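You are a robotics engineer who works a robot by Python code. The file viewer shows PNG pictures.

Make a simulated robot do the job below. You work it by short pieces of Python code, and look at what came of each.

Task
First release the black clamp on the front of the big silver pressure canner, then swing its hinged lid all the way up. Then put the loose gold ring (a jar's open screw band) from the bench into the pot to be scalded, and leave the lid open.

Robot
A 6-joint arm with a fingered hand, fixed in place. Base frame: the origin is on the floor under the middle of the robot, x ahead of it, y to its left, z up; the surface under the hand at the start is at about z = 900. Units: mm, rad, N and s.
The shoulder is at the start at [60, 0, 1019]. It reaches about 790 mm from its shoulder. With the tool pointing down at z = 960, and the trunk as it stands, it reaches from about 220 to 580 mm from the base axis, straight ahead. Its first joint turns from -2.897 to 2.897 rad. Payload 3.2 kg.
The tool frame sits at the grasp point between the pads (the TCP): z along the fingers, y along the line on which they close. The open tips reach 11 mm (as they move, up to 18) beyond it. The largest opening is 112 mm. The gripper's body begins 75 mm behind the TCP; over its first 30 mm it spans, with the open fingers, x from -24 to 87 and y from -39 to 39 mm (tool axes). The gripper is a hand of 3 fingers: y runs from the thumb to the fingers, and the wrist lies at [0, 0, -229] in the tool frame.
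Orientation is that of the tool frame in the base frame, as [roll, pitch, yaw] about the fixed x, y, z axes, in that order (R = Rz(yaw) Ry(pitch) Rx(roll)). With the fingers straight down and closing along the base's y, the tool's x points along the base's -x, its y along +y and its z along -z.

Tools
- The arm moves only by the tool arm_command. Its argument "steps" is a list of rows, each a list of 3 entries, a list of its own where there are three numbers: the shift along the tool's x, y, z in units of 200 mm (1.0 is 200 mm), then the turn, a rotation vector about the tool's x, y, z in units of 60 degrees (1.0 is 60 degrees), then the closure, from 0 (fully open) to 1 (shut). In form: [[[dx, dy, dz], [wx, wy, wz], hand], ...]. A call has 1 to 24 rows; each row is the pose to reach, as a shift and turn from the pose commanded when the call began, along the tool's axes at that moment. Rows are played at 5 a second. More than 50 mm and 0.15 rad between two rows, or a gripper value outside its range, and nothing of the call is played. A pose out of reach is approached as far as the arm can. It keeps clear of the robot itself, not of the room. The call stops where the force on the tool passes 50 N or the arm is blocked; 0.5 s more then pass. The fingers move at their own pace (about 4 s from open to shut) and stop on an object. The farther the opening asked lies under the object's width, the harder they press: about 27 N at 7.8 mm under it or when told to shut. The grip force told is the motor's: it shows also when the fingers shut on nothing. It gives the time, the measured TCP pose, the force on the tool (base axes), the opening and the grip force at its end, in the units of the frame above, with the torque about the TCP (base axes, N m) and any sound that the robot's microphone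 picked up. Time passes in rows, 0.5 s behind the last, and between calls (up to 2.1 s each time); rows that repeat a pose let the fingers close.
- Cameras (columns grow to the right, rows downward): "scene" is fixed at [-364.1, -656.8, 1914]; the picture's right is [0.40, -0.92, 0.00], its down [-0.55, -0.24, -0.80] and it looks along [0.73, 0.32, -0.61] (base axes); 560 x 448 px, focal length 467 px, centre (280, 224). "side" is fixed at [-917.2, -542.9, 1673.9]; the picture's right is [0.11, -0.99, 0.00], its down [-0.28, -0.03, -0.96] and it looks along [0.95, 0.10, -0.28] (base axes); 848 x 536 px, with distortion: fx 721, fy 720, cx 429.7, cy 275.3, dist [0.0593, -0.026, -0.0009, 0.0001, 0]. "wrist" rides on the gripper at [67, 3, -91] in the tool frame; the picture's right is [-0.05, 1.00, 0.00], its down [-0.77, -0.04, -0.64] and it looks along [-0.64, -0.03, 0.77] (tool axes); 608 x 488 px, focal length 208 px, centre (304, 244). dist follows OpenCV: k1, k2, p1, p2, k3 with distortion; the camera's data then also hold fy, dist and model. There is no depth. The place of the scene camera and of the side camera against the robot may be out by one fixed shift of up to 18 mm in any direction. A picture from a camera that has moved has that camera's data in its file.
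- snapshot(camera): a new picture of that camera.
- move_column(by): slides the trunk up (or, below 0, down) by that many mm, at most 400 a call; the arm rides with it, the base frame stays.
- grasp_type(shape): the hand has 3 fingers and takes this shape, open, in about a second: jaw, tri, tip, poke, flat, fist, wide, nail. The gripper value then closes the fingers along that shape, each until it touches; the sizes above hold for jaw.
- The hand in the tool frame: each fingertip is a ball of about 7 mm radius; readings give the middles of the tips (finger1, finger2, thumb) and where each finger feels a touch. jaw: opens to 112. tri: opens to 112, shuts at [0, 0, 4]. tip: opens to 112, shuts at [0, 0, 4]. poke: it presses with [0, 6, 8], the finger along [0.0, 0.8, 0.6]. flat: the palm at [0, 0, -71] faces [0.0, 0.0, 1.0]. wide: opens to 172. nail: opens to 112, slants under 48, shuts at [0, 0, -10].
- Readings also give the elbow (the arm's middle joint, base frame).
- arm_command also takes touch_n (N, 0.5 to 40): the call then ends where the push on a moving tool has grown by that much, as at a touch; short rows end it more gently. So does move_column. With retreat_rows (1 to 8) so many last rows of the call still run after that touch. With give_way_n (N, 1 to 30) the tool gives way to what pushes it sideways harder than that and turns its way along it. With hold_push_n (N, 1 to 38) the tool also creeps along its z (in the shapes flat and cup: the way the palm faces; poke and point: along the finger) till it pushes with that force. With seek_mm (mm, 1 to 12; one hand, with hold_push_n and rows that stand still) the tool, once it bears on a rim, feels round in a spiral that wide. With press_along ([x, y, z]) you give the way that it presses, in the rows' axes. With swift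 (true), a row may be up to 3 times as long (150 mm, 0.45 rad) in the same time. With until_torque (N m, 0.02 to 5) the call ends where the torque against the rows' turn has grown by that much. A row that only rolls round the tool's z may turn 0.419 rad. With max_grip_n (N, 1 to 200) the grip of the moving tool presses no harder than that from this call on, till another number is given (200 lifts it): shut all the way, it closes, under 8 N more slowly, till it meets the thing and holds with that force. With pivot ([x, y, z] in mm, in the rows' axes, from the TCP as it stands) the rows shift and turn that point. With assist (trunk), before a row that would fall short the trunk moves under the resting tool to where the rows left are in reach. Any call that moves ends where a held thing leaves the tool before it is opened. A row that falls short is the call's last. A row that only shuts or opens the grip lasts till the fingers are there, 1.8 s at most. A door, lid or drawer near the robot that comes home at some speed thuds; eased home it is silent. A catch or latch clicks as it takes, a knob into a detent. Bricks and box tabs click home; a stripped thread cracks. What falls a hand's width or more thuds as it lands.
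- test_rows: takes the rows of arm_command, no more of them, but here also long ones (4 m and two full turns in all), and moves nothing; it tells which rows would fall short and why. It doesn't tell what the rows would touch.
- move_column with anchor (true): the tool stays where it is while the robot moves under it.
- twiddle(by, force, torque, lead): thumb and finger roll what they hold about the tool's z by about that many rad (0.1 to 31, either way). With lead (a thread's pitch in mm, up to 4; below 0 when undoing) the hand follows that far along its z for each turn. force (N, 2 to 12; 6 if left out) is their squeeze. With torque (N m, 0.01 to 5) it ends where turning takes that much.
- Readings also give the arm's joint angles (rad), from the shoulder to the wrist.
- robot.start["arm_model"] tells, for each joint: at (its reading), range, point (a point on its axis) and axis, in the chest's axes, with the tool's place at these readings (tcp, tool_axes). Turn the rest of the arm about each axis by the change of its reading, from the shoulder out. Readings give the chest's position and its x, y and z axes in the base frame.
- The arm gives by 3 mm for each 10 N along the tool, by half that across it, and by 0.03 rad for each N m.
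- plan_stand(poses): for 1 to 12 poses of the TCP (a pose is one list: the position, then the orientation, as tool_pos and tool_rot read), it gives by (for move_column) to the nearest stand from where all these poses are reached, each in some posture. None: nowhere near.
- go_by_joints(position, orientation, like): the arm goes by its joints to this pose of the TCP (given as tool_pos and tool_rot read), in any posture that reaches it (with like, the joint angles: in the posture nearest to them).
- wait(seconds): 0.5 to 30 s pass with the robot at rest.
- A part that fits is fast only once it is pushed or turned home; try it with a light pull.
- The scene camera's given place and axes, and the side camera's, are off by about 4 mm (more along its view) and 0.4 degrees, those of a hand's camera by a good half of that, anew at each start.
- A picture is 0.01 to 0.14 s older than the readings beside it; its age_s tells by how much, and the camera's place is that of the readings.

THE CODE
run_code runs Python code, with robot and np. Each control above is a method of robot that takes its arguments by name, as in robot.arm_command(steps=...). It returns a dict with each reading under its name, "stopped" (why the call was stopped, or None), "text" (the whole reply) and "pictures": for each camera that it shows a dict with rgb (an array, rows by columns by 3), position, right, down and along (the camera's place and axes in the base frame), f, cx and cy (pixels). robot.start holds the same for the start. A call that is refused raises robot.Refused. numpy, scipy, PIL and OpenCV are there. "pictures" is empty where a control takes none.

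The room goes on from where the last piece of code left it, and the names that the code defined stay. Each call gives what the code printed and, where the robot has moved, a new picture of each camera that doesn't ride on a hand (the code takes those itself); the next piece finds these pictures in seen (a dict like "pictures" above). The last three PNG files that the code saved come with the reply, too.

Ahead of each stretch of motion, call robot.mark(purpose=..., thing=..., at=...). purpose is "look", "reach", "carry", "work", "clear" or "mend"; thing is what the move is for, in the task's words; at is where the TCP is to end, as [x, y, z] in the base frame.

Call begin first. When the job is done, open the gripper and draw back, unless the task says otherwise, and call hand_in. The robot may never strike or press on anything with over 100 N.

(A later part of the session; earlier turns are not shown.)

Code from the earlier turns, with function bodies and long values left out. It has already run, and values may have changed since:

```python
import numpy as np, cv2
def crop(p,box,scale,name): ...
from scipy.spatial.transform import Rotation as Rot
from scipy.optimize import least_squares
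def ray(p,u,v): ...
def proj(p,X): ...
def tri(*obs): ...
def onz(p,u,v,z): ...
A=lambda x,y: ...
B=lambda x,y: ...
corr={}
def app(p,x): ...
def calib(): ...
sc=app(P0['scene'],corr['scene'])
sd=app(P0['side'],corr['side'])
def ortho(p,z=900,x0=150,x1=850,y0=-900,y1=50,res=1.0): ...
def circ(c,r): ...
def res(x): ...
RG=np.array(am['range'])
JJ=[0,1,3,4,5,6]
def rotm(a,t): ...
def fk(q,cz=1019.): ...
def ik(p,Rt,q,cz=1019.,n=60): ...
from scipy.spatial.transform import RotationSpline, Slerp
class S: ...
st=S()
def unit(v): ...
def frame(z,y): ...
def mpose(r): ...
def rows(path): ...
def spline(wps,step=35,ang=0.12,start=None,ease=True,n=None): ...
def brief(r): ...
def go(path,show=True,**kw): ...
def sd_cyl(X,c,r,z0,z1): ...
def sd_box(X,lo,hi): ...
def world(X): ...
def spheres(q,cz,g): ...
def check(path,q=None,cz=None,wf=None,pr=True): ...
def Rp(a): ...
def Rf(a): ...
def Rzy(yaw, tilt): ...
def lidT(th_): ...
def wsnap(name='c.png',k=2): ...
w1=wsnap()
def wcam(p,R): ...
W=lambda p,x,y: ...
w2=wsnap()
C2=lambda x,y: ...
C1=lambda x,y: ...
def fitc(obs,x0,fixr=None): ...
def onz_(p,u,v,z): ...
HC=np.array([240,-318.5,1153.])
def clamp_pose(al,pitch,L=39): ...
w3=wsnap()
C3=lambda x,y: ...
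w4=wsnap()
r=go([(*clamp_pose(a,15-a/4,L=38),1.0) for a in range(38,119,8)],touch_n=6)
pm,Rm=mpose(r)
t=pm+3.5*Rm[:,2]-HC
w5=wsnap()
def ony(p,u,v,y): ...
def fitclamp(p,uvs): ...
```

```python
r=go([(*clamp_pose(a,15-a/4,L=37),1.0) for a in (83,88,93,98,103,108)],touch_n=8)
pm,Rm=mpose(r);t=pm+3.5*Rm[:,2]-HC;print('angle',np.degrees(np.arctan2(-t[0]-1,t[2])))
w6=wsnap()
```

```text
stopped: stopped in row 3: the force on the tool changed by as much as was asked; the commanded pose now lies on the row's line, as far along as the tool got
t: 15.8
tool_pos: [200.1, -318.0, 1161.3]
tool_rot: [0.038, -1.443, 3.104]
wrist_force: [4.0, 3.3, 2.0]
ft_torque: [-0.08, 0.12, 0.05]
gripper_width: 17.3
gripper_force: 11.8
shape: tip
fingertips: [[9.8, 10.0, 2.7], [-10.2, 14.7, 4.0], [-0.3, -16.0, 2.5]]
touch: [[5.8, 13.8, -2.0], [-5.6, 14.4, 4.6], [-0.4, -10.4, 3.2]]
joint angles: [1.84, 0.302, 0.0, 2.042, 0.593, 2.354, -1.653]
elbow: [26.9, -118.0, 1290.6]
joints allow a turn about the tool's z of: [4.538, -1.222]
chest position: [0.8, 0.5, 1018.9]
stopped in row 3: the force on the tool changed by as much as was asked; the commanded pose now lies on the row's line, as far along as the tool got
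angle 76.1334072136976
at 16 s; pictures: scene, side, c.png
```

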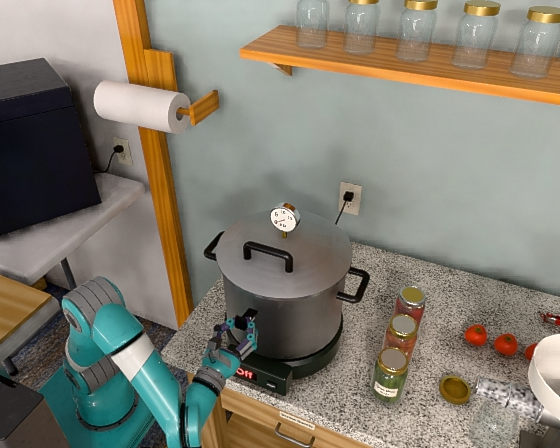

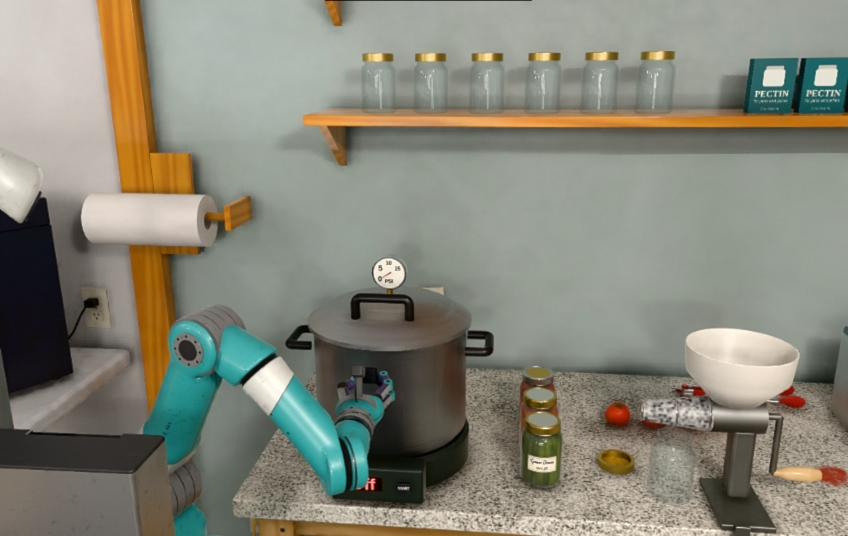

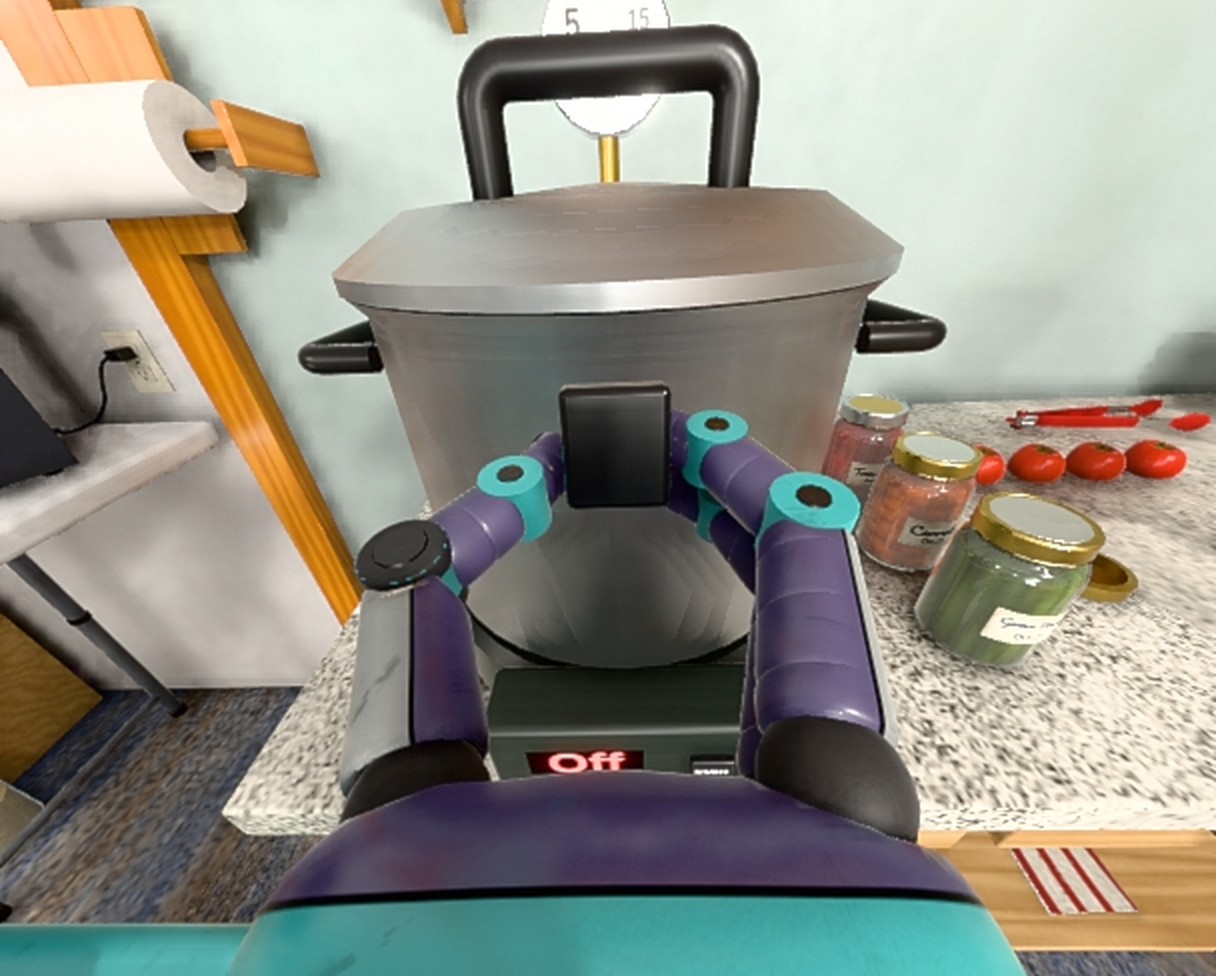

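```python
POT=np.array([408.,-318.]);H=np.array([566,-318,1196.])
def zdir(yaw,pitch): 
    y,p=np.radians([yaw,pitch]);return np.array([np.cos(y)*np.cos(p),-np.sin(y)*np.cos(p),-np.sin(p)])
PHI=65
def lid_pose(t,r,h,op,yaw=None,pitch=None,sg=-1,phi=None):
    # r,h: lower fingertip centre in the lid's frame (h over the lid's underside)
    ph=np.radians(PHI if phi is None else phi);T=lidT(t)
    f=H+T@(np.array([POT[0]-r*np.cos(ph),POT[1]+r*np.sin(ph),1194.5+h])-H)
    if yaw is None: yaw=np.interp(t,[0,40,80,100,115],[66,70,64,58,50])
    if pitch is None: pitch=np.interp(t,[0,10,80,115],[16,16,-4,-14])
    R=frame(zdir(yaw,pitch),sg*T[:,2])
    return f-R@np.array([0,-sg*(op/2+6.7),4]),R,1-op/112
def world2(t):
    def wf(X):
        d=world(X);Xl=(X-H)@lidT(t)+H;dl=world(Xl)
        rr=np.linalg.norm(Xl[:,:2]-POT,axis=1)
        d['lid']=np.maximum(sd_cyl(Xl,POT,159.5,1194.5,1240),((Xl[:,2]-1202.5)-(159.5-rr)*0.51)*0.89);d['lidh']=dl['lidh']
        d['clamp']=sd_box(X,[180,-331,1145],[245,-306,1192]);return d
    return wf
for sg in(-1,1):
    pa,Ra,ga=lid_pose(0,185,-12,40,sg=sg)
    start=(np.array([160,-318,1249.]),st.R,0.6)
    q,e=ik(start[0],start[1],st.r['joint angles'],1107)
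    Rmid=Slerp([0,1],Rot.from_matrix([st.R,Ra]))(0.45).as_matrix()
    pth=spline([([225,-210,1240],Rmid,0.62),(pa,Ra,ga)],start=start,ang=0.14)
    print('sg',sg);q=check(pth,q,1107,world2(0))
    for t in range(0,116,10): q=check([lid_pose(t,157 if t==0 else 141,-7,26,sg=sg)],q,1107,world2(t))
```

```text
sg -1
0 [ 164. -309. 1249.] [ 1.96  0.29  2.08  0.46  2.47 -1.72] dq0.09 e0.000 clamp 0 50
1 [ 173. -291. 1248.] [ 1.97  0.21  2.25  0.56  2.4  -1.64] dq0.17 e0.000 clamp 1 43
2 [ 182. -274. 1247.] [ 1.97  0.12  2.42  0.66  2.34 -1.55] dq0.16 e0.000 clamp 1 36
3 [ 192. -257. 1246.] [ 1.97  0.03  2.57  0.78  2.28 -1.45] dq0.15 e0.004 clamp 1 37
4 [ 202. -241. 1244.] [ 1.96 -0.1   2.57  0.91  2.2  -1.3 ] dq0.14 e0.221 clamp 1 59
5 [ 212. -226. 1243.] [ 1.93 -0.28  2.57  1.09  2.08 -1.09] dq0.22 e0.457 grey 9 84
6 [ 222. -213. 1241.] [ 1.85 -0.56  2.57  1.34  1.85 -0.74] dq0.34 e0.748 grey 12 115
7 [ 233. -202. 1238.] [ 1.64 -1.05  2.57  1.66  1.36 -0.2 ] dq0.55 e1.194 grey 12 115
8 [ 245. -192. 1235.] [ 0.81 -1.47  2.57  2.86  0.26 -0.65] dq1.20 e1.538 grey 20 -86
9 [ 258. -183. 1232.] [ 2.47 -1.47  2.57 -0.9  -1.59  3.  ] dq3.76 e2.274 grey 12 115
10 [ 270. -176. 1228.] [ 2.86 -0.97  1.2   2.86 -2.77 -1.81] dq4.81 e3.697 grey 12 115
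11 [ 284. -170. 1224.] [ 2.86 -1.47  2.43  2.39 -1.06 -0.24] dq1.72 e3.773 grey 12 115
12 [ 297. -165. 1220.] [ 2.85 -1.34  1.31  2.86 -2.73 -0.35] dq1.67 e3.660 grey 12 115
13 [ 311. -160. 1216.] [ 2.86 -1.41  1.69  2.86 -2.86  3.  ] dq3.35 e3.358 grey 12 115
14 [ 324. -156. 1211.] [ 2.73  1.91  0.03  2.01 -0.59 -3.  ] dq6.00 e5.809 grey 18 -69
15 [ 331. -154. 1209.] [ 2.03  2.06  0.03  2.86 -1.68 -3.  ] dq1.09 e5.218 grey 18 47
0 [ 342. -177. 1208.] [ 1.27  2.06  0.03  1.62 -1.71 -3.  ] dq1.24 e3.355 bench 9 -38
0 [ 354. -190. 1245.] [ 0.58  2.06  0.03  2.86 -2.41 -3.  ] dq1.24 e2.992 bench 6 -124
0 [ 365. -188. 1282.] [ 0.18  2.06  0.03  2.14 -1.3  -3.  ] dq1.11 e3.158 bench 0 -171
0 [ 382. -186. 1315.] [-0.03  2.06  0.03  1.76 -1.78 -3.  ] dq0.48 e2.585 bench 10 -88
0 [ 404. -184. 1345.] [-0.12  2.06  0.03  2.43 -2.44 -3.  ] dq0.67 e2.625 bench 2 -65
0 [ 432. -182. 1371.] [-0.14  2.06  0.03  2.64 -2.17 -3.  ] dq0.26 e3.282 bench 0 -113
0 [ 464. -180. 1391.] [-0.14  2.06  0.03  2.46 -1.73 -3.  ] dq0.44 e3.731 bench 3 -110
0 [ 499. -179. 1405.] [-0.14  2.06  0.03  2.33 -1.57 -3.  ] dq0.16 e3.884 bench 3 -111
0 [ 535. -178. 1412.] [-0.13  2.06  0.03  2.45 -1.75 -3.  ] dq0.19 e3.974 bench 3 -119
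0 [ 573. -177. 1412.] [-0.13  2.06  0.03  2.39 -2.35 -3.  ] dq0.60 e3.373 bench 2 -72
0 [ 610. -178. 1405.] [-0.09  2.06  0.03  1.67 -1.33 -3.  ] dq1.02 e3.780 bench 0 -86
0 [ 645. -179. 1392.] [ 0.09  0.36  1.42  1.28 -0.73 -3.  ] dq1.69 e3.091 lid 3 -9
sg 1
0 [ 165. -308. 1249.] [ 1.96  0.28  2.05  0.45  2.43 -1.75] dq0.08 e0.000 clamp 0 52
1 [ 174. -289. 1248.] [ 1.97  0.15  2.15  0.53  2.29 -1.72] dq0.14 e0.000 clamp 0 52
2 [ 184. -270. 1247.] [ 1.97  0.02  2.25  0.6   2.15 -1.7 ] dq0.13 e0.000 clamp 0 53
3 [ 194. -253. 1245.] [ 1.97 -0.13  2.34  0.66  2.03 -1.67] dq0.14 e0.000 lid 3 58
4 [ 205. -236. 1244.] [ 1.96 -0.27  2.42  0.73  1.9  -1.62] dq0.15 e0.000 lid 3 55
5 [ 216. -221. 1242.] [ 1.92 -0.43  2.49  0.81  1.75 -1.55] dq0.15 e0.000 lid 3 52
6 [ 227. -207. 1239.] [ 1.84 -0.58  2.54  0.89  1.56 -1.44] dq0.19 e0.000 lid 3 49
7 [ 240. -196. 1237.] [ 1.66 -0.73  2.57  0.99  1.27 -1.27] dq0.29 e0.034 lid 3 45
8 [ 253. -187. 1233.] [ 1.29 -0.85  2.57  1.04  0.77 -0.95] dq0.50 e0.103 lid 3 38
9 [ 266. -179. 1229.] [ 0.69 -0.87  2.57 -0.18  0.22  0.63] dq1.58 e0.136 grey 18 18
10 [ 280. -172. 1225.] [ 0.21 -0.79  2.57 -1.47  0.69  1.73] dq1.29 e0.112 grey 18 16
11 [ 295. -166. 1221.] [-0.05 -0.65  2.57 -1.68  1.05  1.79] dq0.36 e0.051 lid 3 26
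12 [ 309. -161. 1216.] [-0.17 -0.49  2.55 -1.79  1.28  1.78] dq0.23 e0.000 lid 3 24
13 [ 324. -156. 1212.] [-0.24 -0.33  2.5  -1.85  1.44  1.75] dq0.17 e0.000 lid 3 21
14 [ 331. -154. 1209.] [-0.26 -0.25  2.47 -1.88  1.52  1.73] dq0.08 e0.000 lid 3 20
0 [ 342. -177. 1208.] [-0.12 -0.23  2.45 -1.91  1.38  1.78] dq0.13 e0.000 pot 3 -2
0 [ 354. -190. 1245.] [-0.06 -0.24  2.31 -1.85  1.35  1.45] dq0.33 e0.000 lid 4 -6
0 [ 365. -188. 1282.] [-0.08 -0.22  2.19 -1.88  1.43  1.18] dq0.27 e0.000 lid 4 -3
0 [ 382. -186. 1315.] [-0.1  -0.17  2.05 -1.91  1.5   0.92] dq0.26 e0.000 lid 4 -1
0 [ 404. -184. 1345.] [-0.11 -0.09  1.9  -1.96  1.56  0.68] dq0.25 e0.000 lid 3 -1
0 [ 432. -182. 1371.] [-0.1  -0.02  1.78 -1.99  1.53  0.47] dq0.21 e0.000 lid 3 -1
0 [ 464. -180. 1391.] [-0.1   0.06  1.65 -2.02  1.5   0.27] dq0.20 e0.000 lid 3 -1
0 [ 499. -179. 1405.] [-0.09  0.16  1.51 -2.05  1.46  0.07] dq0.20 e0.000 lid 3 -1
0 [ 535. -178. 1412.] [-0.07  0.28  1.37 -2.08  1.42 -0.13] dq0.20 e0.000 lid 3 -1
0 [ 573. -177. 1412.] [-0.05  0.38  1.27 -2.11  1.34 -0.3 ] dq0.17 e0.000 lid 3 -1
0 [ 610. -178. 1405.] [-0.03  0.48  1.17 -2.16  1.26 -0.47] dq0.16 e0.000 lid 3 -1
0 [ 645. -179. 1392.] [ 0.    0.56  1.13 -2.23  1.14 -0.56] dq0.12 e0.000 lid 3 -1
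at 16 s; pictures: none, as the robot has not moved
```

```python
rng=np.random.default_rng(0)
def allik(p,R,cz,n=40):
    out=[]
    for i in range(n):
        q,e=ik(p,R,rng.uniform(RG[:,0],RG[:,1]),cz,80)
        if e<1e-3 and not any(np.abs(q-o).max()<0.05 for o in out): out.append(q)
    return out
def clearance(q,cz,g,wf,skip=()):
    C,r=spheres(q,cz,g);d={k:(v-r) for k,v in wf(C).items() if k not in skip};k=min(d,key=lambda k:d[k].min());return round(d[k].min()),k,int(d[k].argmin())
cz=1107
qs,e=ik(np.array([165,-318,1249.]),st.R,st.r['joint angles'],cz);print(qs)
for sg in(-1,1):
    pa,Ra,ga=lid_pose(0,190,-12,40,sg=sg)
    for qa in allik(pa,Ra,cz):
        q=qa;es=[]
        for t in range(0,116,10):
            p,R,g=lid_pose(t,141,-7,26,sg=sg);q,e=ik(p,R,q,cz);es.append(e)
        Qs=[qs+(qa-qs)*u for u in np.linspace(0,1,21)];F=[fk(x,cz) for x in Qs];X=np.array([f[0] for f in F]);Rr=Rot.from_matrix([f[1] for f in F])
        print(sg,qa[JJ],'end',q[JJ],'maxerr %.3f'%max(es),'len',np.linalg.norm(np.diff(X,axis=0),axis=1).sum().round(),'rot',(Rr[:-1].inv()*Rr[1:]).magnitude().sum().round(2),min(clearance(x,cz,.6,world2(0)) for x in Qs));print(X[::4].round().tolist())
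```

```text
[ 1.94  0.33  0.    2.    0.43  2.49 -1.75]
-1 [-0.28 -0.26  2.47 -1.88  1.54 -1.42] end [ 0.    0.56  1.13 -2.23  1.14 -3.  ] maxerr 0.697 len 711.0 rot 4.7 (9, 'lid', 3)
[[165.0, -318.0, 1249.0], [233.0, -154.0, 1164.0], [162.0, -73.0, 1106.0], [109.0, -125.0, 1098.0], [183.0, -198.0, 1138.0], [329.0, -149.0, 1209.0]]
-1 [-0.28 -0.26  2.47  2.17 -1.54  2.63] end [ 0.    0.56  1.13  1.53 -1.14  0.06] maxerr 0.000 len 465.0 rot 3.02 (-103, 'pot', 0)
[[165.0, -318.0, 1249.0], [299.0, -280.0, 1166.0], [385.0, -259.0, 1118.0], [418.0, -231.0, 1117.0], [392.0, -191.0, 1149.0], [329.0, -149.0, 1209.0]]
1 [-0.28 -0.26  2.47  2.17 -1.54 -0.52] end [ 0.    0.56  1.13  1.53 -1.14 -3.  ] maxerr 0.077 len 465.0 rot 2.1 (-74, 'pot', 0)
[[165.0, -318.0, 1249.0], [299.0, -280.0, 1166.0], [385.0, -259.0, 1118.0], [418.0, -231.0, 1117.0], [392.0, -191.0, 1149.0], [329.0, -149.0, 1209.0]]
1 [-0.28 -0.26  2.47 -1.88  1.54  1.72] end [ 0.    0.56  1.13 -2.23  1.14 -0.56] maxerr 0.000 len 711.0 rot 5.0 (7, 'clamp', 2)
[[165.0, -318.0, 1249.0], [233.0, -154.0, 1164.0], [162.0, -73.0, 1106.0], [109.0, -125.0, 1098.0], [183.0, -198.0, 1138.0], [329.0, -149.0, 1209.0]]
at 16 s; pictures: none, as the robot has not moved
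```

```python
s2=app(seen['scene'],corr['scene']);d2=app(seen['side'],corr['side'])
print('cap',tri((sc,455,388),(sd,616,460),W(w5,1100,560)))
print('white table corner',tri((s2,143,184),(d2,128,351),W(w5,215,414)))
for z in(600,750,900):print('wood table corner',onz(sc,51,295,z))
print('wood bench behind, foot',onz(*W(w1,272,655),0),onz(*W(w2,1160,678),0))
def avg(cam,n=6):
    ims=[robot.snapshot(camera=cam)['pictures'][cam] for i in range(n)]
    p=app(ims[0],corr[cam]);p['rgb']=np.mean([i['rgb'] for i in ims],0).astype('u1');return p
s2=avg('scene');d2=avg('side')
crop(s2,(425,360,490,415),16,'a.png')
crop(d2,(640,320,848,536),5,'b.png')
crop(w2,(420,0,608,290),4,'c.png')
```

```text
cap (array([ 397.9, -770.9,  920.4]), [6.2, 3.7, 3.9])
white table corner (array([862.3, 485.4, 911.2]), [5.9, 2.1, 7.4])
wood table corner [436.6 668.4 600. ]
wood table corner [345.4 517.9 750. ]
wood table corner [254.1 367.4 900. ]
wood bench behind, foot [-881.2 -727.5    0. ] [ -163.7 -2450.1     0. ]
at 16 s; pictures: a.png, b.png, c.png
```

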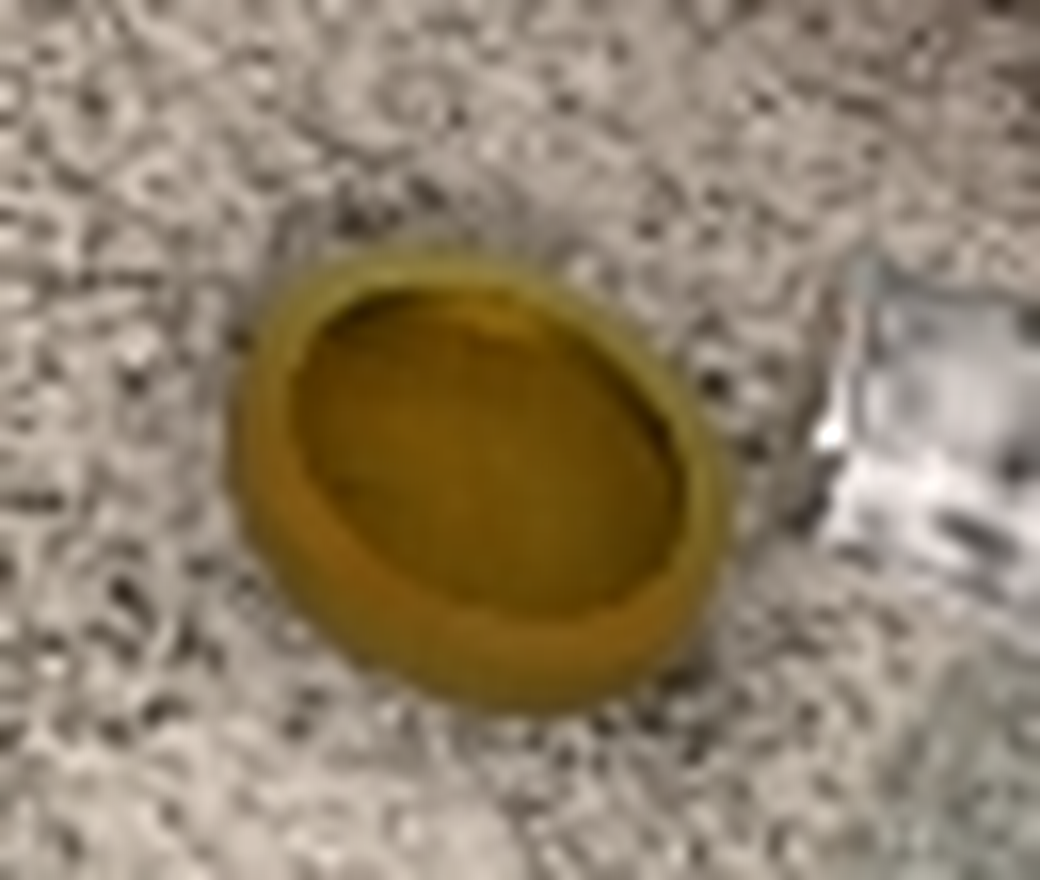

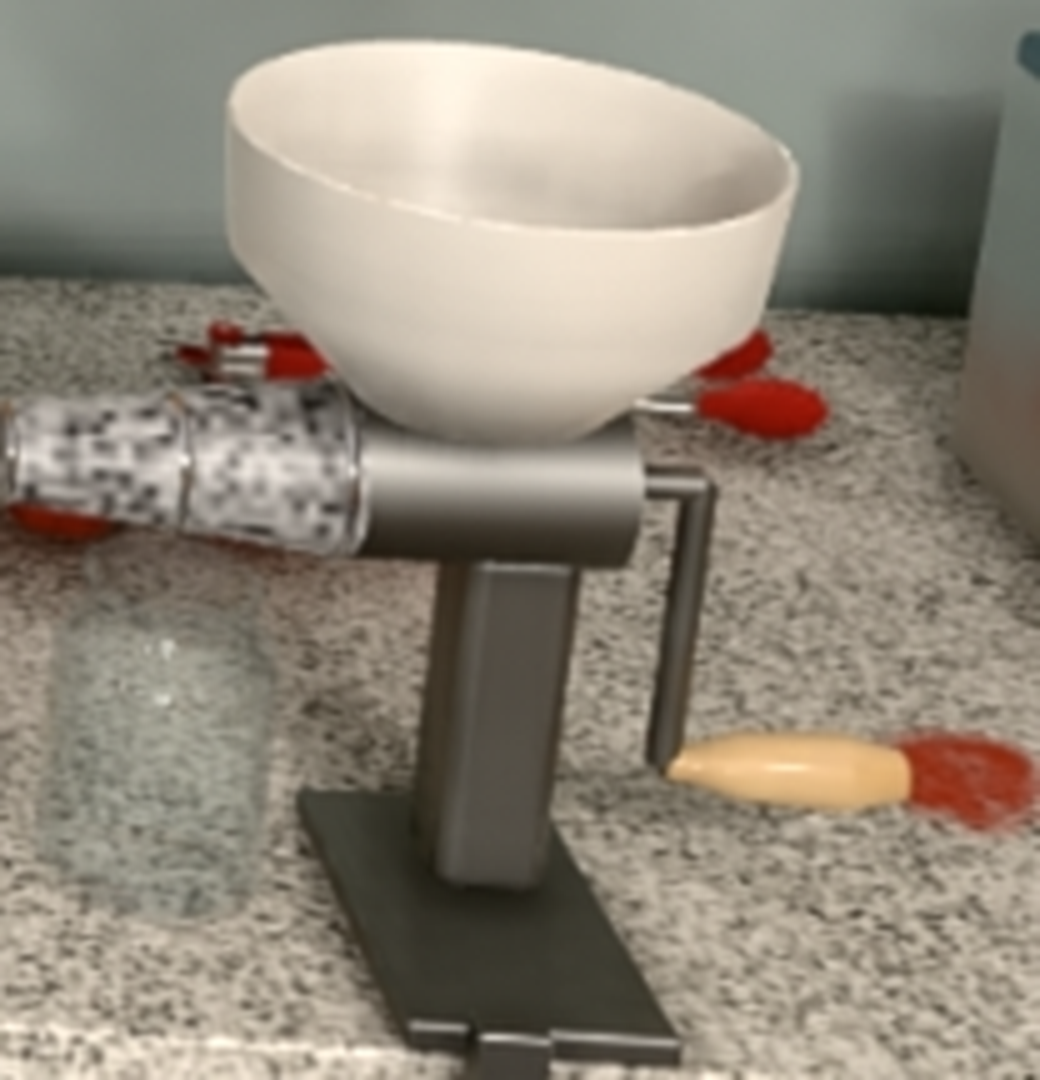

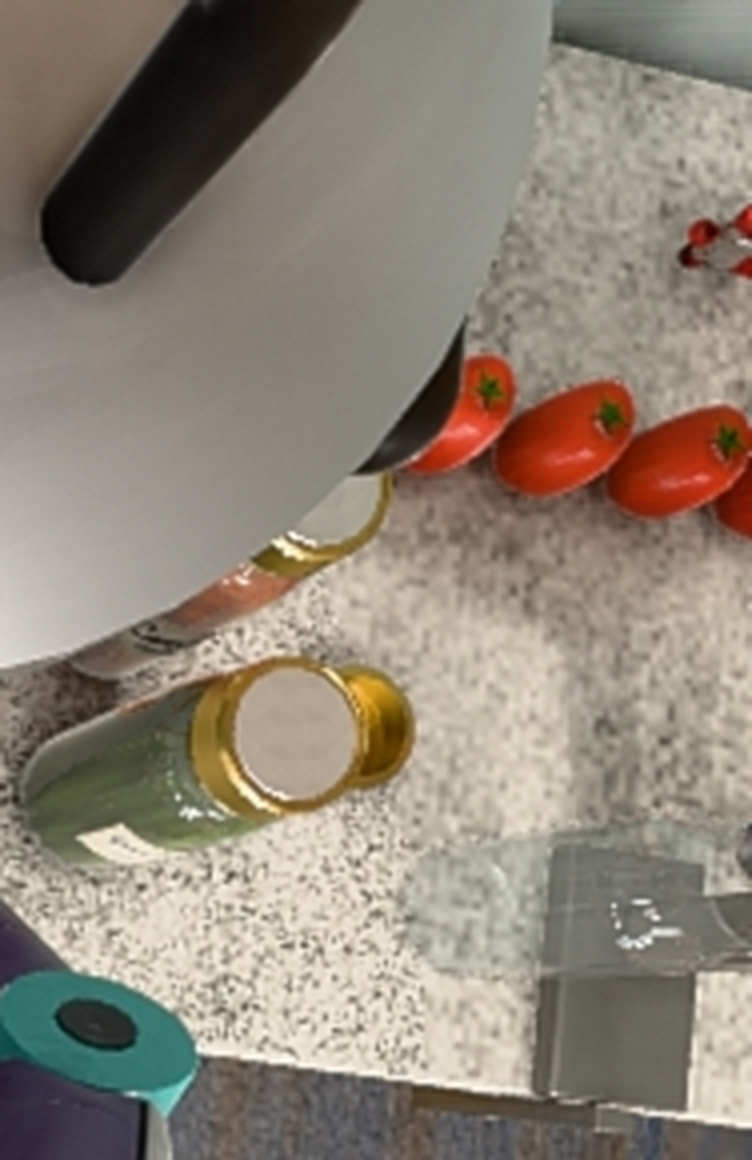

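```python
from scipy.optimize import minimize
from scipy.special import comb
def jplan(qa,qb,cz,g,wf,nc=3,margin=35,N=17,q_init=None,wq=25):
    u=np.linspace(0,1,N);n=nc+1
    Bm=np.array([[comb(n,k)*x**k*(1-x)**(n-k) for k in range(n+1)] for x in u])
    def ctrl(x):
        Cq=np.zeros((n+1,7));Cq[0]=qa;Cq[-1]=qb;Cq[1:-1,JJ]=x.reshape(nc,6);return Cq
    m0=clearance(qa,cz,g,wf)[0];m1=clearance(qb,cz,g,wf)[0]
    mg=np.minimum(margin,np.minimum(m0+u*150,m1+(1-u)*150))
    def res(x):
        Q=Bm@ctrl(x);F=[fk(q,cz) for q in Q];X=np.array([f[0] for f in F]);Rr=Rot.from_matrix([f[1] for f in F])
        r=[np.diff(X,axis=0).ravel(),200*(Rr[:-1].inv()*Rr[1:]).as_rotvec().ravel(),wq*np.diff(Q,axis=0).ravel()]
        for q,m in zip(Q,mg):
            C,rad=spheres(q,cz,g);d=np.min([v-rad for v in wf(C).values()],0);r.append(4*np.maximum(0,m-d))
        r.append(2000*np.maximum(0,np.maximum(Q-RG[:,1]+.06,RG[:,0]+.06-Q))[:,JJ].ravel())
        return np.concatenate(r)
    x0=np.array([(qa+(qb-qa)*k/n)[JJ] for k in range(1,n)]).ravel()
    if q_init is not None: x0=(x0.reshape(nc,6)+q_init).ravel()
    o=least_squares(res,x0,max_nfev=40);Cq=ctrl(o.x)
    return (lambda x:np.array([comb(n,k)*x**k*(1-x)**(n-k) for k in range(n+1)])@Cq),o.cost
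def jsample(f,cz,g0,g1,step=40,ang=0.14,dq=0.3):
    u=np.linspace(0,1,201);Q=np.array([f(x) for x in u]);F=[fk(q,cz) for q in Q];X=np.array([a[0] for a in F]);Rr=Rot.from_matrix([a[1] for a in F])
    d=np.max([np.linalg.norm(np.diff(X,axis=0),axis=1)/step,(Rr[:-1].inv()*Rr[1:]).magnitude()/ang,np.abs(np.diff(Q,axis=0)).max(1)/dq],0)
    t=np.r_[0,np.cumsum(d)];n=int(np.ceil(t[-1]));uu=np.interp(np.arange(1,n+1)/n*t[-1],t,u)
    return [(*fk(f(x),cz)[:2],g0+(g1-g0)*x) for x in uu],[f(x) for x in uu]
pa,Ra,ga=lid_pose(0,190,-10,40,sg=-1)
qa,e=ik(pa,Ra,[-0.28,-0.26,0,2.47,2.17,-1.54,2.63],1107)
import time;t0=time.time()
f,c=jplan(qs,qa,1107,.62,world2(0),q_init=np.array([0,-.7,0,0,0,0]));print(c,time.time()-t0)
pth,Qs=jsample(f,1107,.6,ga)
for (p,R,g),q in zip(pth,Qs):print(p.round(),R[:,2],R[:,1],q[JJ],clearance(q,1107,g,world2(0)))
```

```text
9800.219245242939 5.025304079055786
[ 182. -309. 1256.] [ 0.99 -0.09  0.11] [-0.08 -0.99 -0.1 ] [ 1.92  0.21  2.13  0.62  2.31 -1.52] (51, 'clamp', 1)
[ 192. -302. 1264.] [ 0.98 -0.18  0.09] [-0.16 -0.97 -0.21] [ 1.91  0.1   2.23  0.78  2.17 -1.3 ] (54, 'clamp', 1)
[ 201. -295. 1271.] [ 0.96 -0.27  0.06] [-0.24 -0.92 -0.31] [ 1.9  -0.02  2.31  0.91  2.02 -1.08] (58, 'clamp', 1)
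[ 211. -287. 1277.] [ 0.94 -0.35  0.02] [-0.31 -0.86 -0.4 ] [ 1.87 -0.15  2.38  1.04  1.86 -0.84] (58, 'clamp', 2)
[ 224. -278. 1279.] [ 0.91 -0.42 -0.03] [-0.38 -0.78 -0.49] [ 1.8  -0.29  2.44  1.16  1.66 -0.57] (59, 'clamp', 2)
[ 240. -268. 1280.] [ 0.87 -0.49 -0.08] [-0.44 -0.7  -0.57] [ 1.69 -0.42  2.47  1.28  1.41 -0.29] (50, 'lidh', 3)
[ 255. -259. 1280.] [ 0.83 -0.54 -0.13] [-0.49 -0.6  -0.63] [ 1.53 -0.53  2.5   1.39  1.12 -0.01] (39, 'lidh', 3)
[ 267. -249. 1282.] [ 0.79 -0.59 -0.16] [-0.51 -0.51 -0.69] [ 1.35 -0.61  2.5   1.49  0.83  0.24] (34, 'lidh', 3)
[ 276. -240. 1284.] [ 0.76 -0.63 -0.17] [-0.51 -0.42 -0.75] [ 1.16 -0.66  2.51  1.59  0.54  0.47] (36, 'lidh', 3)
[ 283. -230. 1285.] [ 0.73 -0.66 -0.19] [-0.5  -0.32 -0.8 ] [ 0.95 -0.7   2.5   1.67  0.25  0.69] (34, 'lidh', 0)
[ 288. -220. 1284.] [ 0.7  -0.69 -0.21] [-0.47 -0.22 -0.85] [ 0.75 -0.72  2.5   1.75 -0.04  0.9 ] (37, 'lidh', 0)
[ 291. -209. 1281.] [ 0.67 -0.71 -0.23] [-0.44 -0.13 -0.89] [ 0.53 -0.73  2.49  1.84 -0.32  1.11] (38, 'grey', 18)
[ 295. -196. 1275.] [ 0.63 -0.73 -0.26] [-0.41 -0.04 -0.91] [ 0.32 -0.72  2.48  1.91 -0.61  1.32] (33, 'grey', 18)
[ 298. -182. 1269.] [ 0.6  -0.75 -0.28] [-0.38  0.04 -0.92] [ 0.1  -0.68  2.47  1.99 -0.9   1.56] (36, 'lid', 0)
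[ 304. -166. 1263.] [ 0.56 -0.78 -0.29] [-0.34  0.1  -0.93] [-0.11 -0.62  2.47  2.07 -1.19  1.82] (35, 'lid', 0)
[ 312. -150. 1256.] [ 0.51 -0.81 -0.27] [-0.28  0.13 -0.95] [-0.27 -0.52  2.46  2.14 -1.42  2.11] (32, 'lid', 0)
[ 323. -142. 1239.] [ 0.46 -0.85 -0.25] [-0.2   0.18 -0.96] [-0.32 -0.38  2.46  2.17 -1.55  2.4 ] (31, 'lid', 0)
[ 329. -149. 1211.] [ 0.39 -0.88 -0.28] [-0.11  0.25 -0.96] [-0.28 -0.26  2.47  2.17 -1.54  2.62] (24, 'lid', 0)
at 16 s; pictures: none, as the robot has not moved
```

```python
robot.mark(purpose='clear',thing='black clamp',at=[195,-318,1248])
r=go([(st.p,st.R,0.6)],max_grip_n=200)
r=robot.move_column(by=87);st.r=r;brief(r);print(r['trunk travel left (down, up)'])
st.p,st.R=mpose(r)
w7=wsnap()
cz=r['chest position'][2]
print(fk(np.array(r['joint angles']),cz)[0])
qs,e=ik(st.p,st.R,r['joint angles'],cz)
pa,Ra,ga=lid_pose(0,195,-6,40,sg=-1)
qa,e=ik(pa,Ra,[-0.28,-0.26,0,2.47,2.17,-1.54,2.63],cz)
f,c=jplan(qs,qa,cz,.62,world2(0),q_init=np.array([0,-.7,0,0,0,0]),margin=38)
pth,Qs=jsample(f,cz,.6,ga,dq=0.25)
for (p,R,g),q in zip(pth,Qs):print(p.round(),q[JJ],clearance(q,cz,g,world2(0)))
print(robot.test_rows(steps=rows(pth[:24]))['text'])
```

```text
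stopped: None
t: 18.0
tool_pos: [200.3, -318.0, 1161.2]
tool_rot: [0.055, -1.448, 3.089]
wrist_force: [0.5, 0.1, 0.0]
mean force: [0.18, 0.06, 0.69]
ft_torque: [-0.01, -0.02, -0.01]
gripper_width: 45.4
gripper_force: 0.1
shape: tip
fingertips: [[9.9, 29.7, 3.6], [-10.1, 28.4, 4.2], [-0.1, -29.4, 3.0]]
joint angles: [1.838, 0.298, 0.0, 2.044, 0.595, 2.347, -1.648]
elbow: [28.6, -114.2, 1289.2]
joints allow a turn about the tool's z of: [4.538, -1.222]
chest position: [0.2, 0.1, 1019.0]
t: 19.6
tool_pos: [199.4, -317.8, 1248.6]
tool_rot: [0.058, -1.449, 3.088]
wrist_force: [-0.1, -0.9, 0.2]
ft_torque: [0.01, -0.06, 0.03]
gripper_width: 44.9
gripper_force: 0.1
shape: tip
fingertips: [[10.3, 29.4, 4.4], [-10.1, 28.4, 4.2], [-0.1, -29.4, 3.0]]
joint angles: [1.84, 0.298, 0.0, 2.044, 0.593, 2.349, -1.649]
elbow: [28.4, -116.9, 1377.8]
chest position: [0.4, 0.7, 1105.8]
[-589.0, 1.0]
[ 199.14 -317.67 1248.6 ]
[ 212. -310. 1258.] [ 1.82  0.18  2.16  0.76  2.19 -1.44] (45, 'clamp', 6)
[ 218. -302. 1267.] [ 1.82  0.06  2.25  0.91  2.05 -1.23] (50, 'clamp', 6)
[ 223. -294. 1275.] [ 1.81 -0.07  2.33  1.03  1.91 -1.02] (56, 'clamp', 2)
[ 229. -286. 1281.] [ 1.79 -0.2   2.4   1.15  1.75 -0.78] (60, 'clamp', 2)
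[ 236. -276. 1284.] [ 1.73 -0.33  2.45  1.25  1.56 -0.54] (55, 'lidh', 3)
[ 246. -268. 1284.] [ 1.64 -0.44  2.48  1.35  1.34 -0.3 ] (47, 'lidh', 3)
[ 255. -260. 1285.] [ 1.52 -0.53  2.5   1.44  1.1  -0.06] (41, 'lidh', 3)
[ 263. -253. 1286.] [ 1.38 -0.6   2.51  1.52  0.86  0.15] (37, 'lidh', 3)
[ 270. -247. 1287.] [ 1.23 -0.65  2.5   1.59  0.61  0.35] (37, 'lidh', 3)
[ 275. -240. 1288.] [ 1.06 -0.69  2.5   1.66  0.37  0.54] (39, 'lidh', 0)
[ 280. -233. 1289.] [ 0.89 -0.71  2.49  1.73  0.13  0.72] (37, 'lidh', 0)
[ 284. -224. 1287.] [ 0.72 -0.72  2.48  1.8  -0.12  0.9 ] (37, 'lidh', 0)
[ 288. -215. 1284.] [ 0.54 -0.72  2.47  1.87 -0.36  1.08] (39, 'grey', 18)
[ 292. -204. 1280.] [ 0.35 -0.7   2.46  1.93 -0.6   1.26] (36, 'grey', 18)
[ 296. -192. 1275.] [ 0.17 -0.68  2.45  2.   -0.84  1.46] (38, 'grey', 18)
[ 301. -177. 1270.] [-0.01 -0.63  2.44  2.07 -1.09  1.67] (38, 'lid', 0)
[ 307. -160. 1265.] [-0.18 -0.57  2.43  2.13 -1.32  1.91] (38, 'lid', 0)
[ 314. -145. 1258.] [-0.3  -0.48  2.43  2.18 -1.5   2.15] (36, 'lid', 0)
[ 322. -138. 1243.] [-0.35 -0.38  2.44  2.21 -1.59  2.4 ] (35, 'lid', 0)
[ 327. -144. 1215.] [-0.31 -0.27  2.45  2.21 -1.58  2.61] (28, 'lid', 0)
would fall short: row 9, 10, 11, 12, 13, 14, 15, 16, 17, 18, 19, 20 (row 9: the arm would meet the robot's body; short by 5.0 mm and 0.052 rad; another posture of the arm reaches the last pose; with assist the robot looks for a place from which the rows are in reach)
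fingertips at the last pose, as now bent (base frame): [[317.0, -145.0, 1187.0], [335.0, -137.0, 1187.0], [332.0, -155.0, 1244.0]]
at 20 s; pictures: scene, side, c.png
```

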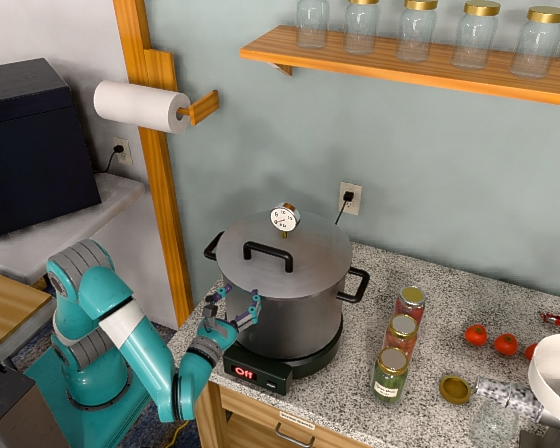

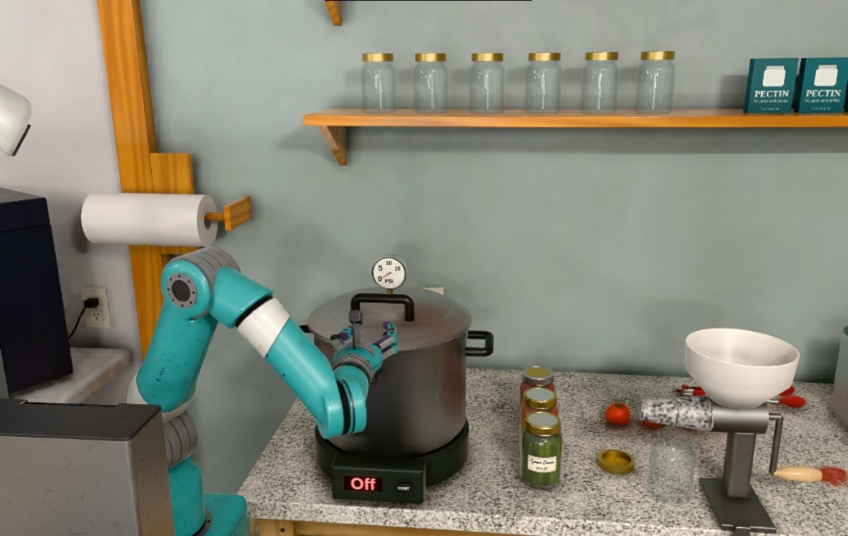

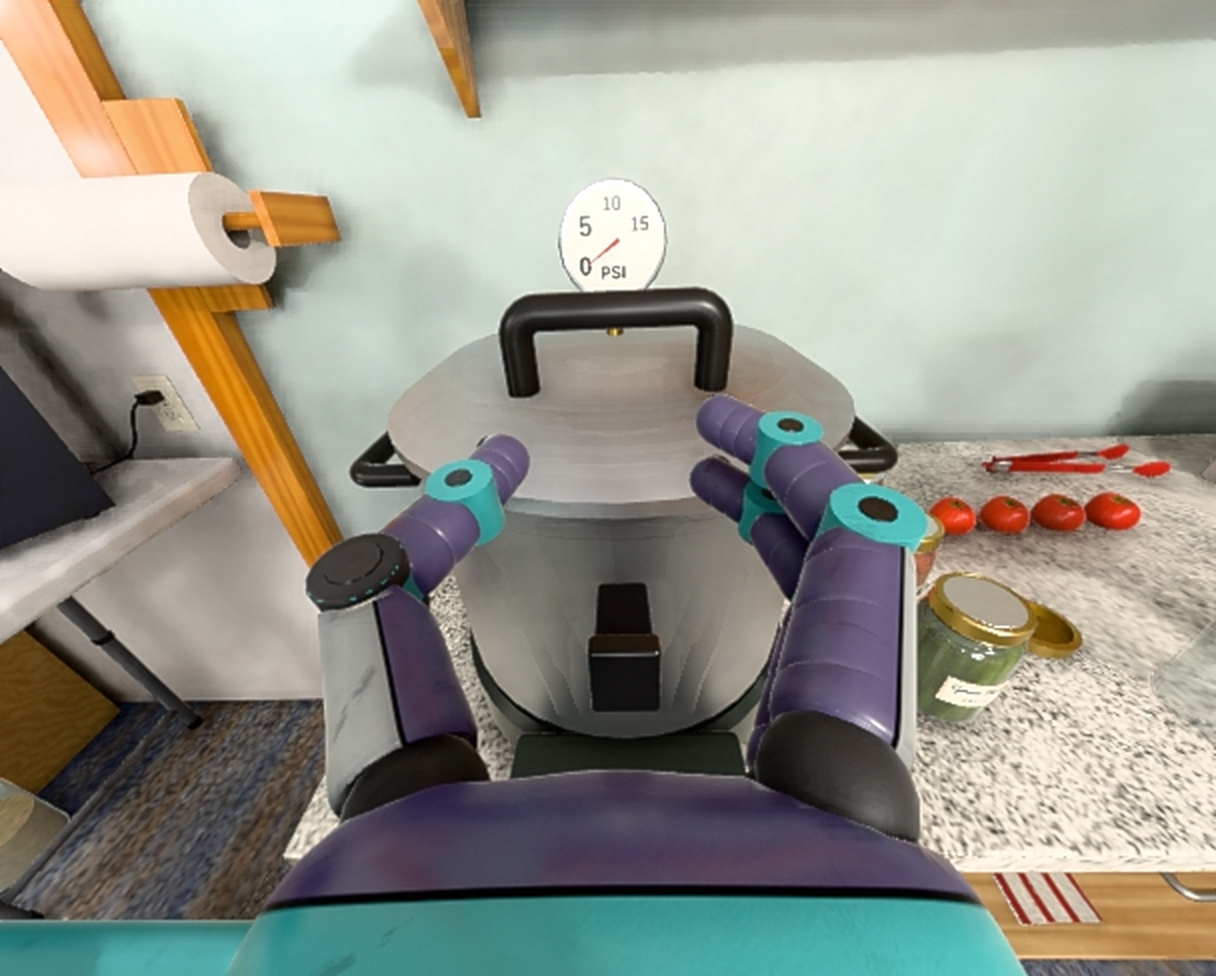

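```python
s2=app(seen['scene'],corr['scene']);d2=app(seen['side'],corr['side'])
print(tri((s2,33,377),(d2,161,405)))
def world3(t,xb):
    w_=world2(t)
    def wf(X):
        d=w_(X);d['grey']=sd_box(X,[-500,-130,0],[xb,130,1400]);d['gauge']=np.linalg.norm((X-H)@lidT(t)+H-[410,-319,1288],axis=1)-36;return d
    return wf
cands={}
for xb in(-120,-100,-80):
    f,c=jplan(qs,qa,cz,.62,world3(0,xb),q_init=np.array([0,-.5,-.3,0,0,0]),margin=35)
    pth,Qs=jsample(f,cz,.6,ga,dq=0.25);cands[xb]=(f,pth,Qs)
    print(xb,c)
    for (p,R,g),q in list(zip(pth,Qs))[::2]:print(p.round(),q[JJ],fk(q,cz)[2][2].round(),clearance(q,cz,g,world3(0,xb)))
    print(robot.test_rows(steps=rows(pth[:24]))['text'])
```

```text
(array([-113.4, -107.5, 1258.4]), [2.6, 2.6])
-120 12064.373359221056
[ 215. -311. 1264.] [ 1.81  0.16  2.15  0.79  2.17 -1.4 ] [  40.  -79. 1392.] (47, 'clamp', 6)
[ 243. -300. 1293.] [ 1.72 -0.09  2.28  1.13  1.81 -0.9 ] [  59.   -7. 1403.] (54, 'lidh', 3)
[ 275. -291. 1317.] [ 1.54 -0.29  2.32  1.4   1.39 -0.4 ] [  58.   52. 1399.] (42, 'lidh', 0)
[ 310. -283. 1334.] [ 1.26 -0.4   2.28  1.6   0.89  0.05] [  34.   80. 1391.] (34, 'lidh', 0)
[ 337. -274. 1344.] [ 0.97 -0.44  2.22  1.74  0.39  0.44] [   6.   79. 1388.] (37, 'lidh', 1)
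[ 354. -258. 1344.] [ 0.67 -0.45  2.16  1.85 -0.11  0.81] [ -16.   60. 1387.] (35, 'lidh', 1)
[ 363. -233. 1334.] [ 0.36 -0.42  2.14  1.95 -0.61  1.19] [ -25.   32. 1389.] (33, 'grey', 20)
[ 361. -196. 1314.] [ 0.04 -0.38  2.15  2.05 -1.11  1.64] [ -18.    3. 1393.] (40, 'grey', 20)
[ 350. -158. 1281.] [-0.21 -0.32  2.26  2.15 -1.48  2.14] [  -0.  -13. 1397.] (43, 'lid', 0)
[ 327. -144. 1215.] [-0.31 -0.27  2.45  2.21 -1.58  2.61] [  15.  -15. 1400.] (28, 'lid', 0)
every row is in reach
fingertips at the last pose, as now bent (base frame): [[317.0, -145.0, 1187.0], [335.0, -137.0, 1187.0], [332.0, -155.0, 1244.0]]
-100 12924.23258602494
[ 214. -313. 1265.] [ 1.81  0.17  2.13  0.78  2.17 -1.41] [  40.  -81. 1392.] (49, 'clamp', 6)
[ 242. -307. 1292.] [ 1.72 -0.07  2.26  1.14  1.8  -0.93] [  58.  -12. 1403.] (53, 'lidh', 3)
[ 274. -305. 1314.] [ 1.53 -0.26  2.3   1.43  1.35 -0.46] [  58.   43. 1400.] (43, 'lidh', 0)
[ 306. -304. 1331.] [ 1.28 -0.35  2.25  1.63  0.87 -0.05] [  40.   67. 1395.] (34, 'lidh', 0)
[ 333. -298. 1343.] [ 1.01 -0.38  2.18  1.77  0.39  0.31] [  18.   67. 1393.] (38, 'lidh', 1)
[ 354. -285. 1346.] [ 0.73 -0.38  2.11  1.88 -0.08  0.66] [   1.   53. 1393.] (36, 'gauge', 0)
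[ 366. -260. 1341.] [ 0.44 -0.36  2.06  1.98 -0.56  1.03] [  -5.   31. 1395.] (33, 'grey', 20)
[ 368. -221. 1326.] [ 0.15 -0.33  2.06  2.08 -1.04  1.46] [  -2.    9. 1397.] (36, 'grey', 20)
[ 359. -177. 1301.] [-0.11 -0.29  2.14  2.16 -1.43  1.94] [   8.   -6. 1399.] (46, 'grey', 20)
[ 341. -148. 1251.] [-0.28 -0.27  2.33  2.2  -1.59  2.41] [  15.  -13. 1400.] (22, 'lid', 0)
every row is in reach
fingertips at the last pose, as now bent (base frame): [[317.0, -145.0, 1187.0], [335.0, -137.0, 1187.0], [332.0, -155.0, 1244.0]]
-80 14191.75480759389
[ 214. -315. 1267.] [ 1.81  0.17  2.13  0.8   2.17 -1.4 ] [  40.  -80. 1392.] (50, 'clamp', 6)
[ 244. -317. 1293.] [ 1.7  -0.07  2.25  1.18  1.74 -0.91] [  58.  -13. 1403.] (51, 'lidh', 3)
[ 273. -325. 1310.] [ 1.51 -0.23  2.26  1.48  1.25 -0.47] [  58.   34. 1402.] (43, 'lidh', 3)
[ 300. -333. 1326.] [ 1.28 -0.3   2.2   1.68  0.76 -0.1 ] [  44.   52. 1398.] (35, 'lidh', 0)
[ 326. -332. 1340.] [ 1.01 -0.32  2.11  1.83  0.27  0.25] [  28.   51. 1397.] (39, 'lidh', 0)
[ 347. -318. 1347.] [ 0.74 -0.31  2.03  1.95 -0.22  0.59] [  17.   39. 1398.] (35, 'grey', 20)
[ 361. -285. 1345.] [ 0.45 -0.28  1.96  2.06 -0.71  0.97] [  15.   22. 1399.] (33, 'grey', 20)
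[ 363. -234. 1331.] [ 0.15 -0.25  1.96  2.16 -1.19  1.43] [  19.    6. 1401.] (35, 'lidh', 0)
[ 356. -184. 1305.] [-0.11 -0.24  2.07  2.23 -1.52  1.92] [  22.   -4. 1401.] (40, 'grey', 20)
[ 340. -151. 1252.] [-0.27 -0.26  2.31  2.23 -1.62  2.41] [  19.  -11. 1401.] (23, 'lid', 0)
every row is in reach
fingertips at the last pose, as now bent (base frame): [[317.0, -145.0, 1187.0], [335.0, -137.0, 1187.0], [332.0, -155.0, 1244.0]]
at 20 s; pictures: scene, side
```

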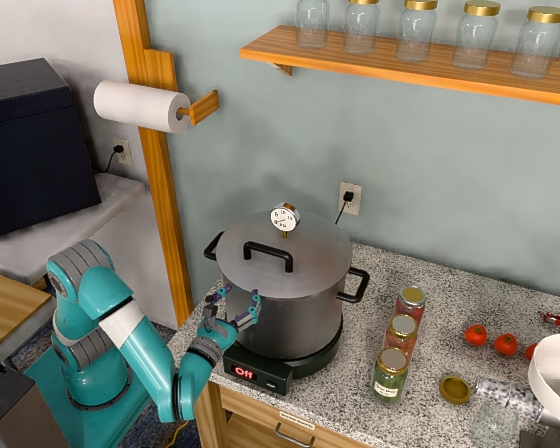

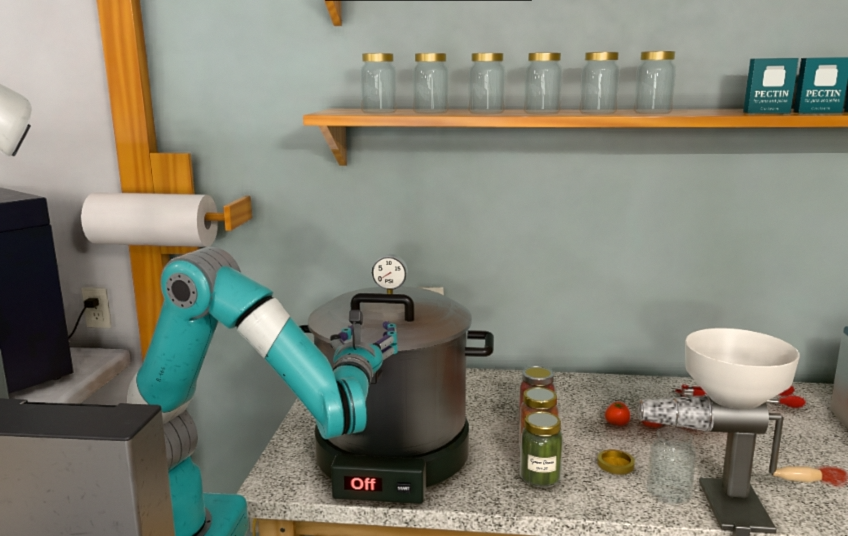

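```python
f,pth,Qs=cands[-120]
print(len(pth),[clearance(q,cz,.62,world3(0,-200)) for q in Qs])
sw=[lid_pose(t,141,-7,26) for t in (0,30,60,90,110)]
print(robot.test_rows(steps=rows(pth+sw))['text'])
```

```text
19 [(47, 'clamp', 6), (53, 'clamp', 6), (54, 'lidh', 3), (49, 'lidh', 3), (42, 'lidh', 0), (35, 'lidh', 0), (34, 'lidh', 0), (36, 'lidh', 1), (37, 'lidh', 1), (36, 'lidh', 2), (35, 'lidh', 1), (34, 'lidh', 0), (35, 'lidh', 0), (43, 'lidh', 0), (55, 'lid', 0), (52, 'lid', 0), (43, 'lid', 0), (23, 'lid', 0), (29, 'lid', 0)]
every row is in reach
fingertips at the last pose, as now bent (base frame): [[629.0, -190.0, 1417.0], [623.0, -200.0, 1400.0], [669.0, -169.0, 1378.0]]
at 20 s; pictures: scene, side
```

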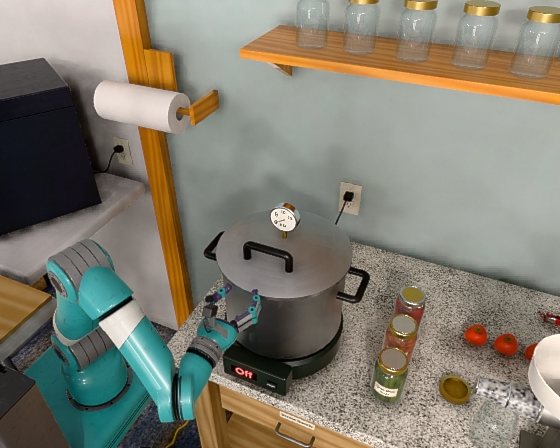

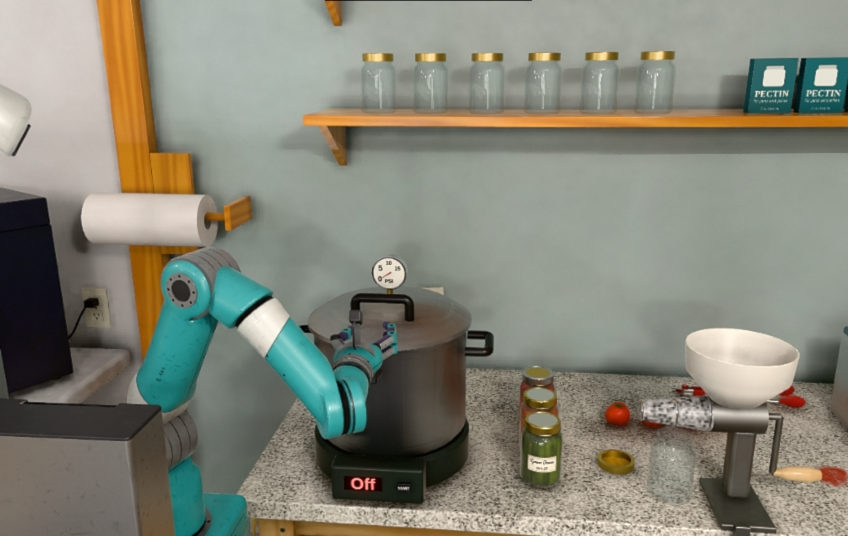

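```python
robot.mark(purpose='reach',thing='hinged lid',at=[float(v) for v in lid_pose(0,157,-12,40)[0].round()])
pth2=list(pth)
for i,k in((16,5),(17,8)):
    p,R,g=pth2[i];pth2[i]=(p+k*np.array([-0.42,0.9,0]),R,g)
r=go(pth2)
w8=wsnap()
```

```text
stopped: None
t: 23.9
tool_pos: [325.6, -144.3, 1215.1]
tool_rot: [-1.844, 0.004, -2.721]
wrist_force: [0.0, -0.2, -0.3]
ft_torque: [0.0, -0.01, 0.0]
gripper_width: 41.2
gripper_force: 0.0
shape: tip
fingertips: [[10.1, 27.0, 4.8], [-10.1, 26.7, 3.8], [0.5, -28.3, 2.9]]
joint angles: [-0.312, -0.278, 0.0, 2.459, 2.208, -1.587, 2.621]
elbow: [15.9, -13.6, 1399.9]
joints allow a turn about the tool's z of: [0.349, -5.585]
chest position: [0.3, 0.5, 1105.8]
at 24 s; pictures: scene, side, c.png
```

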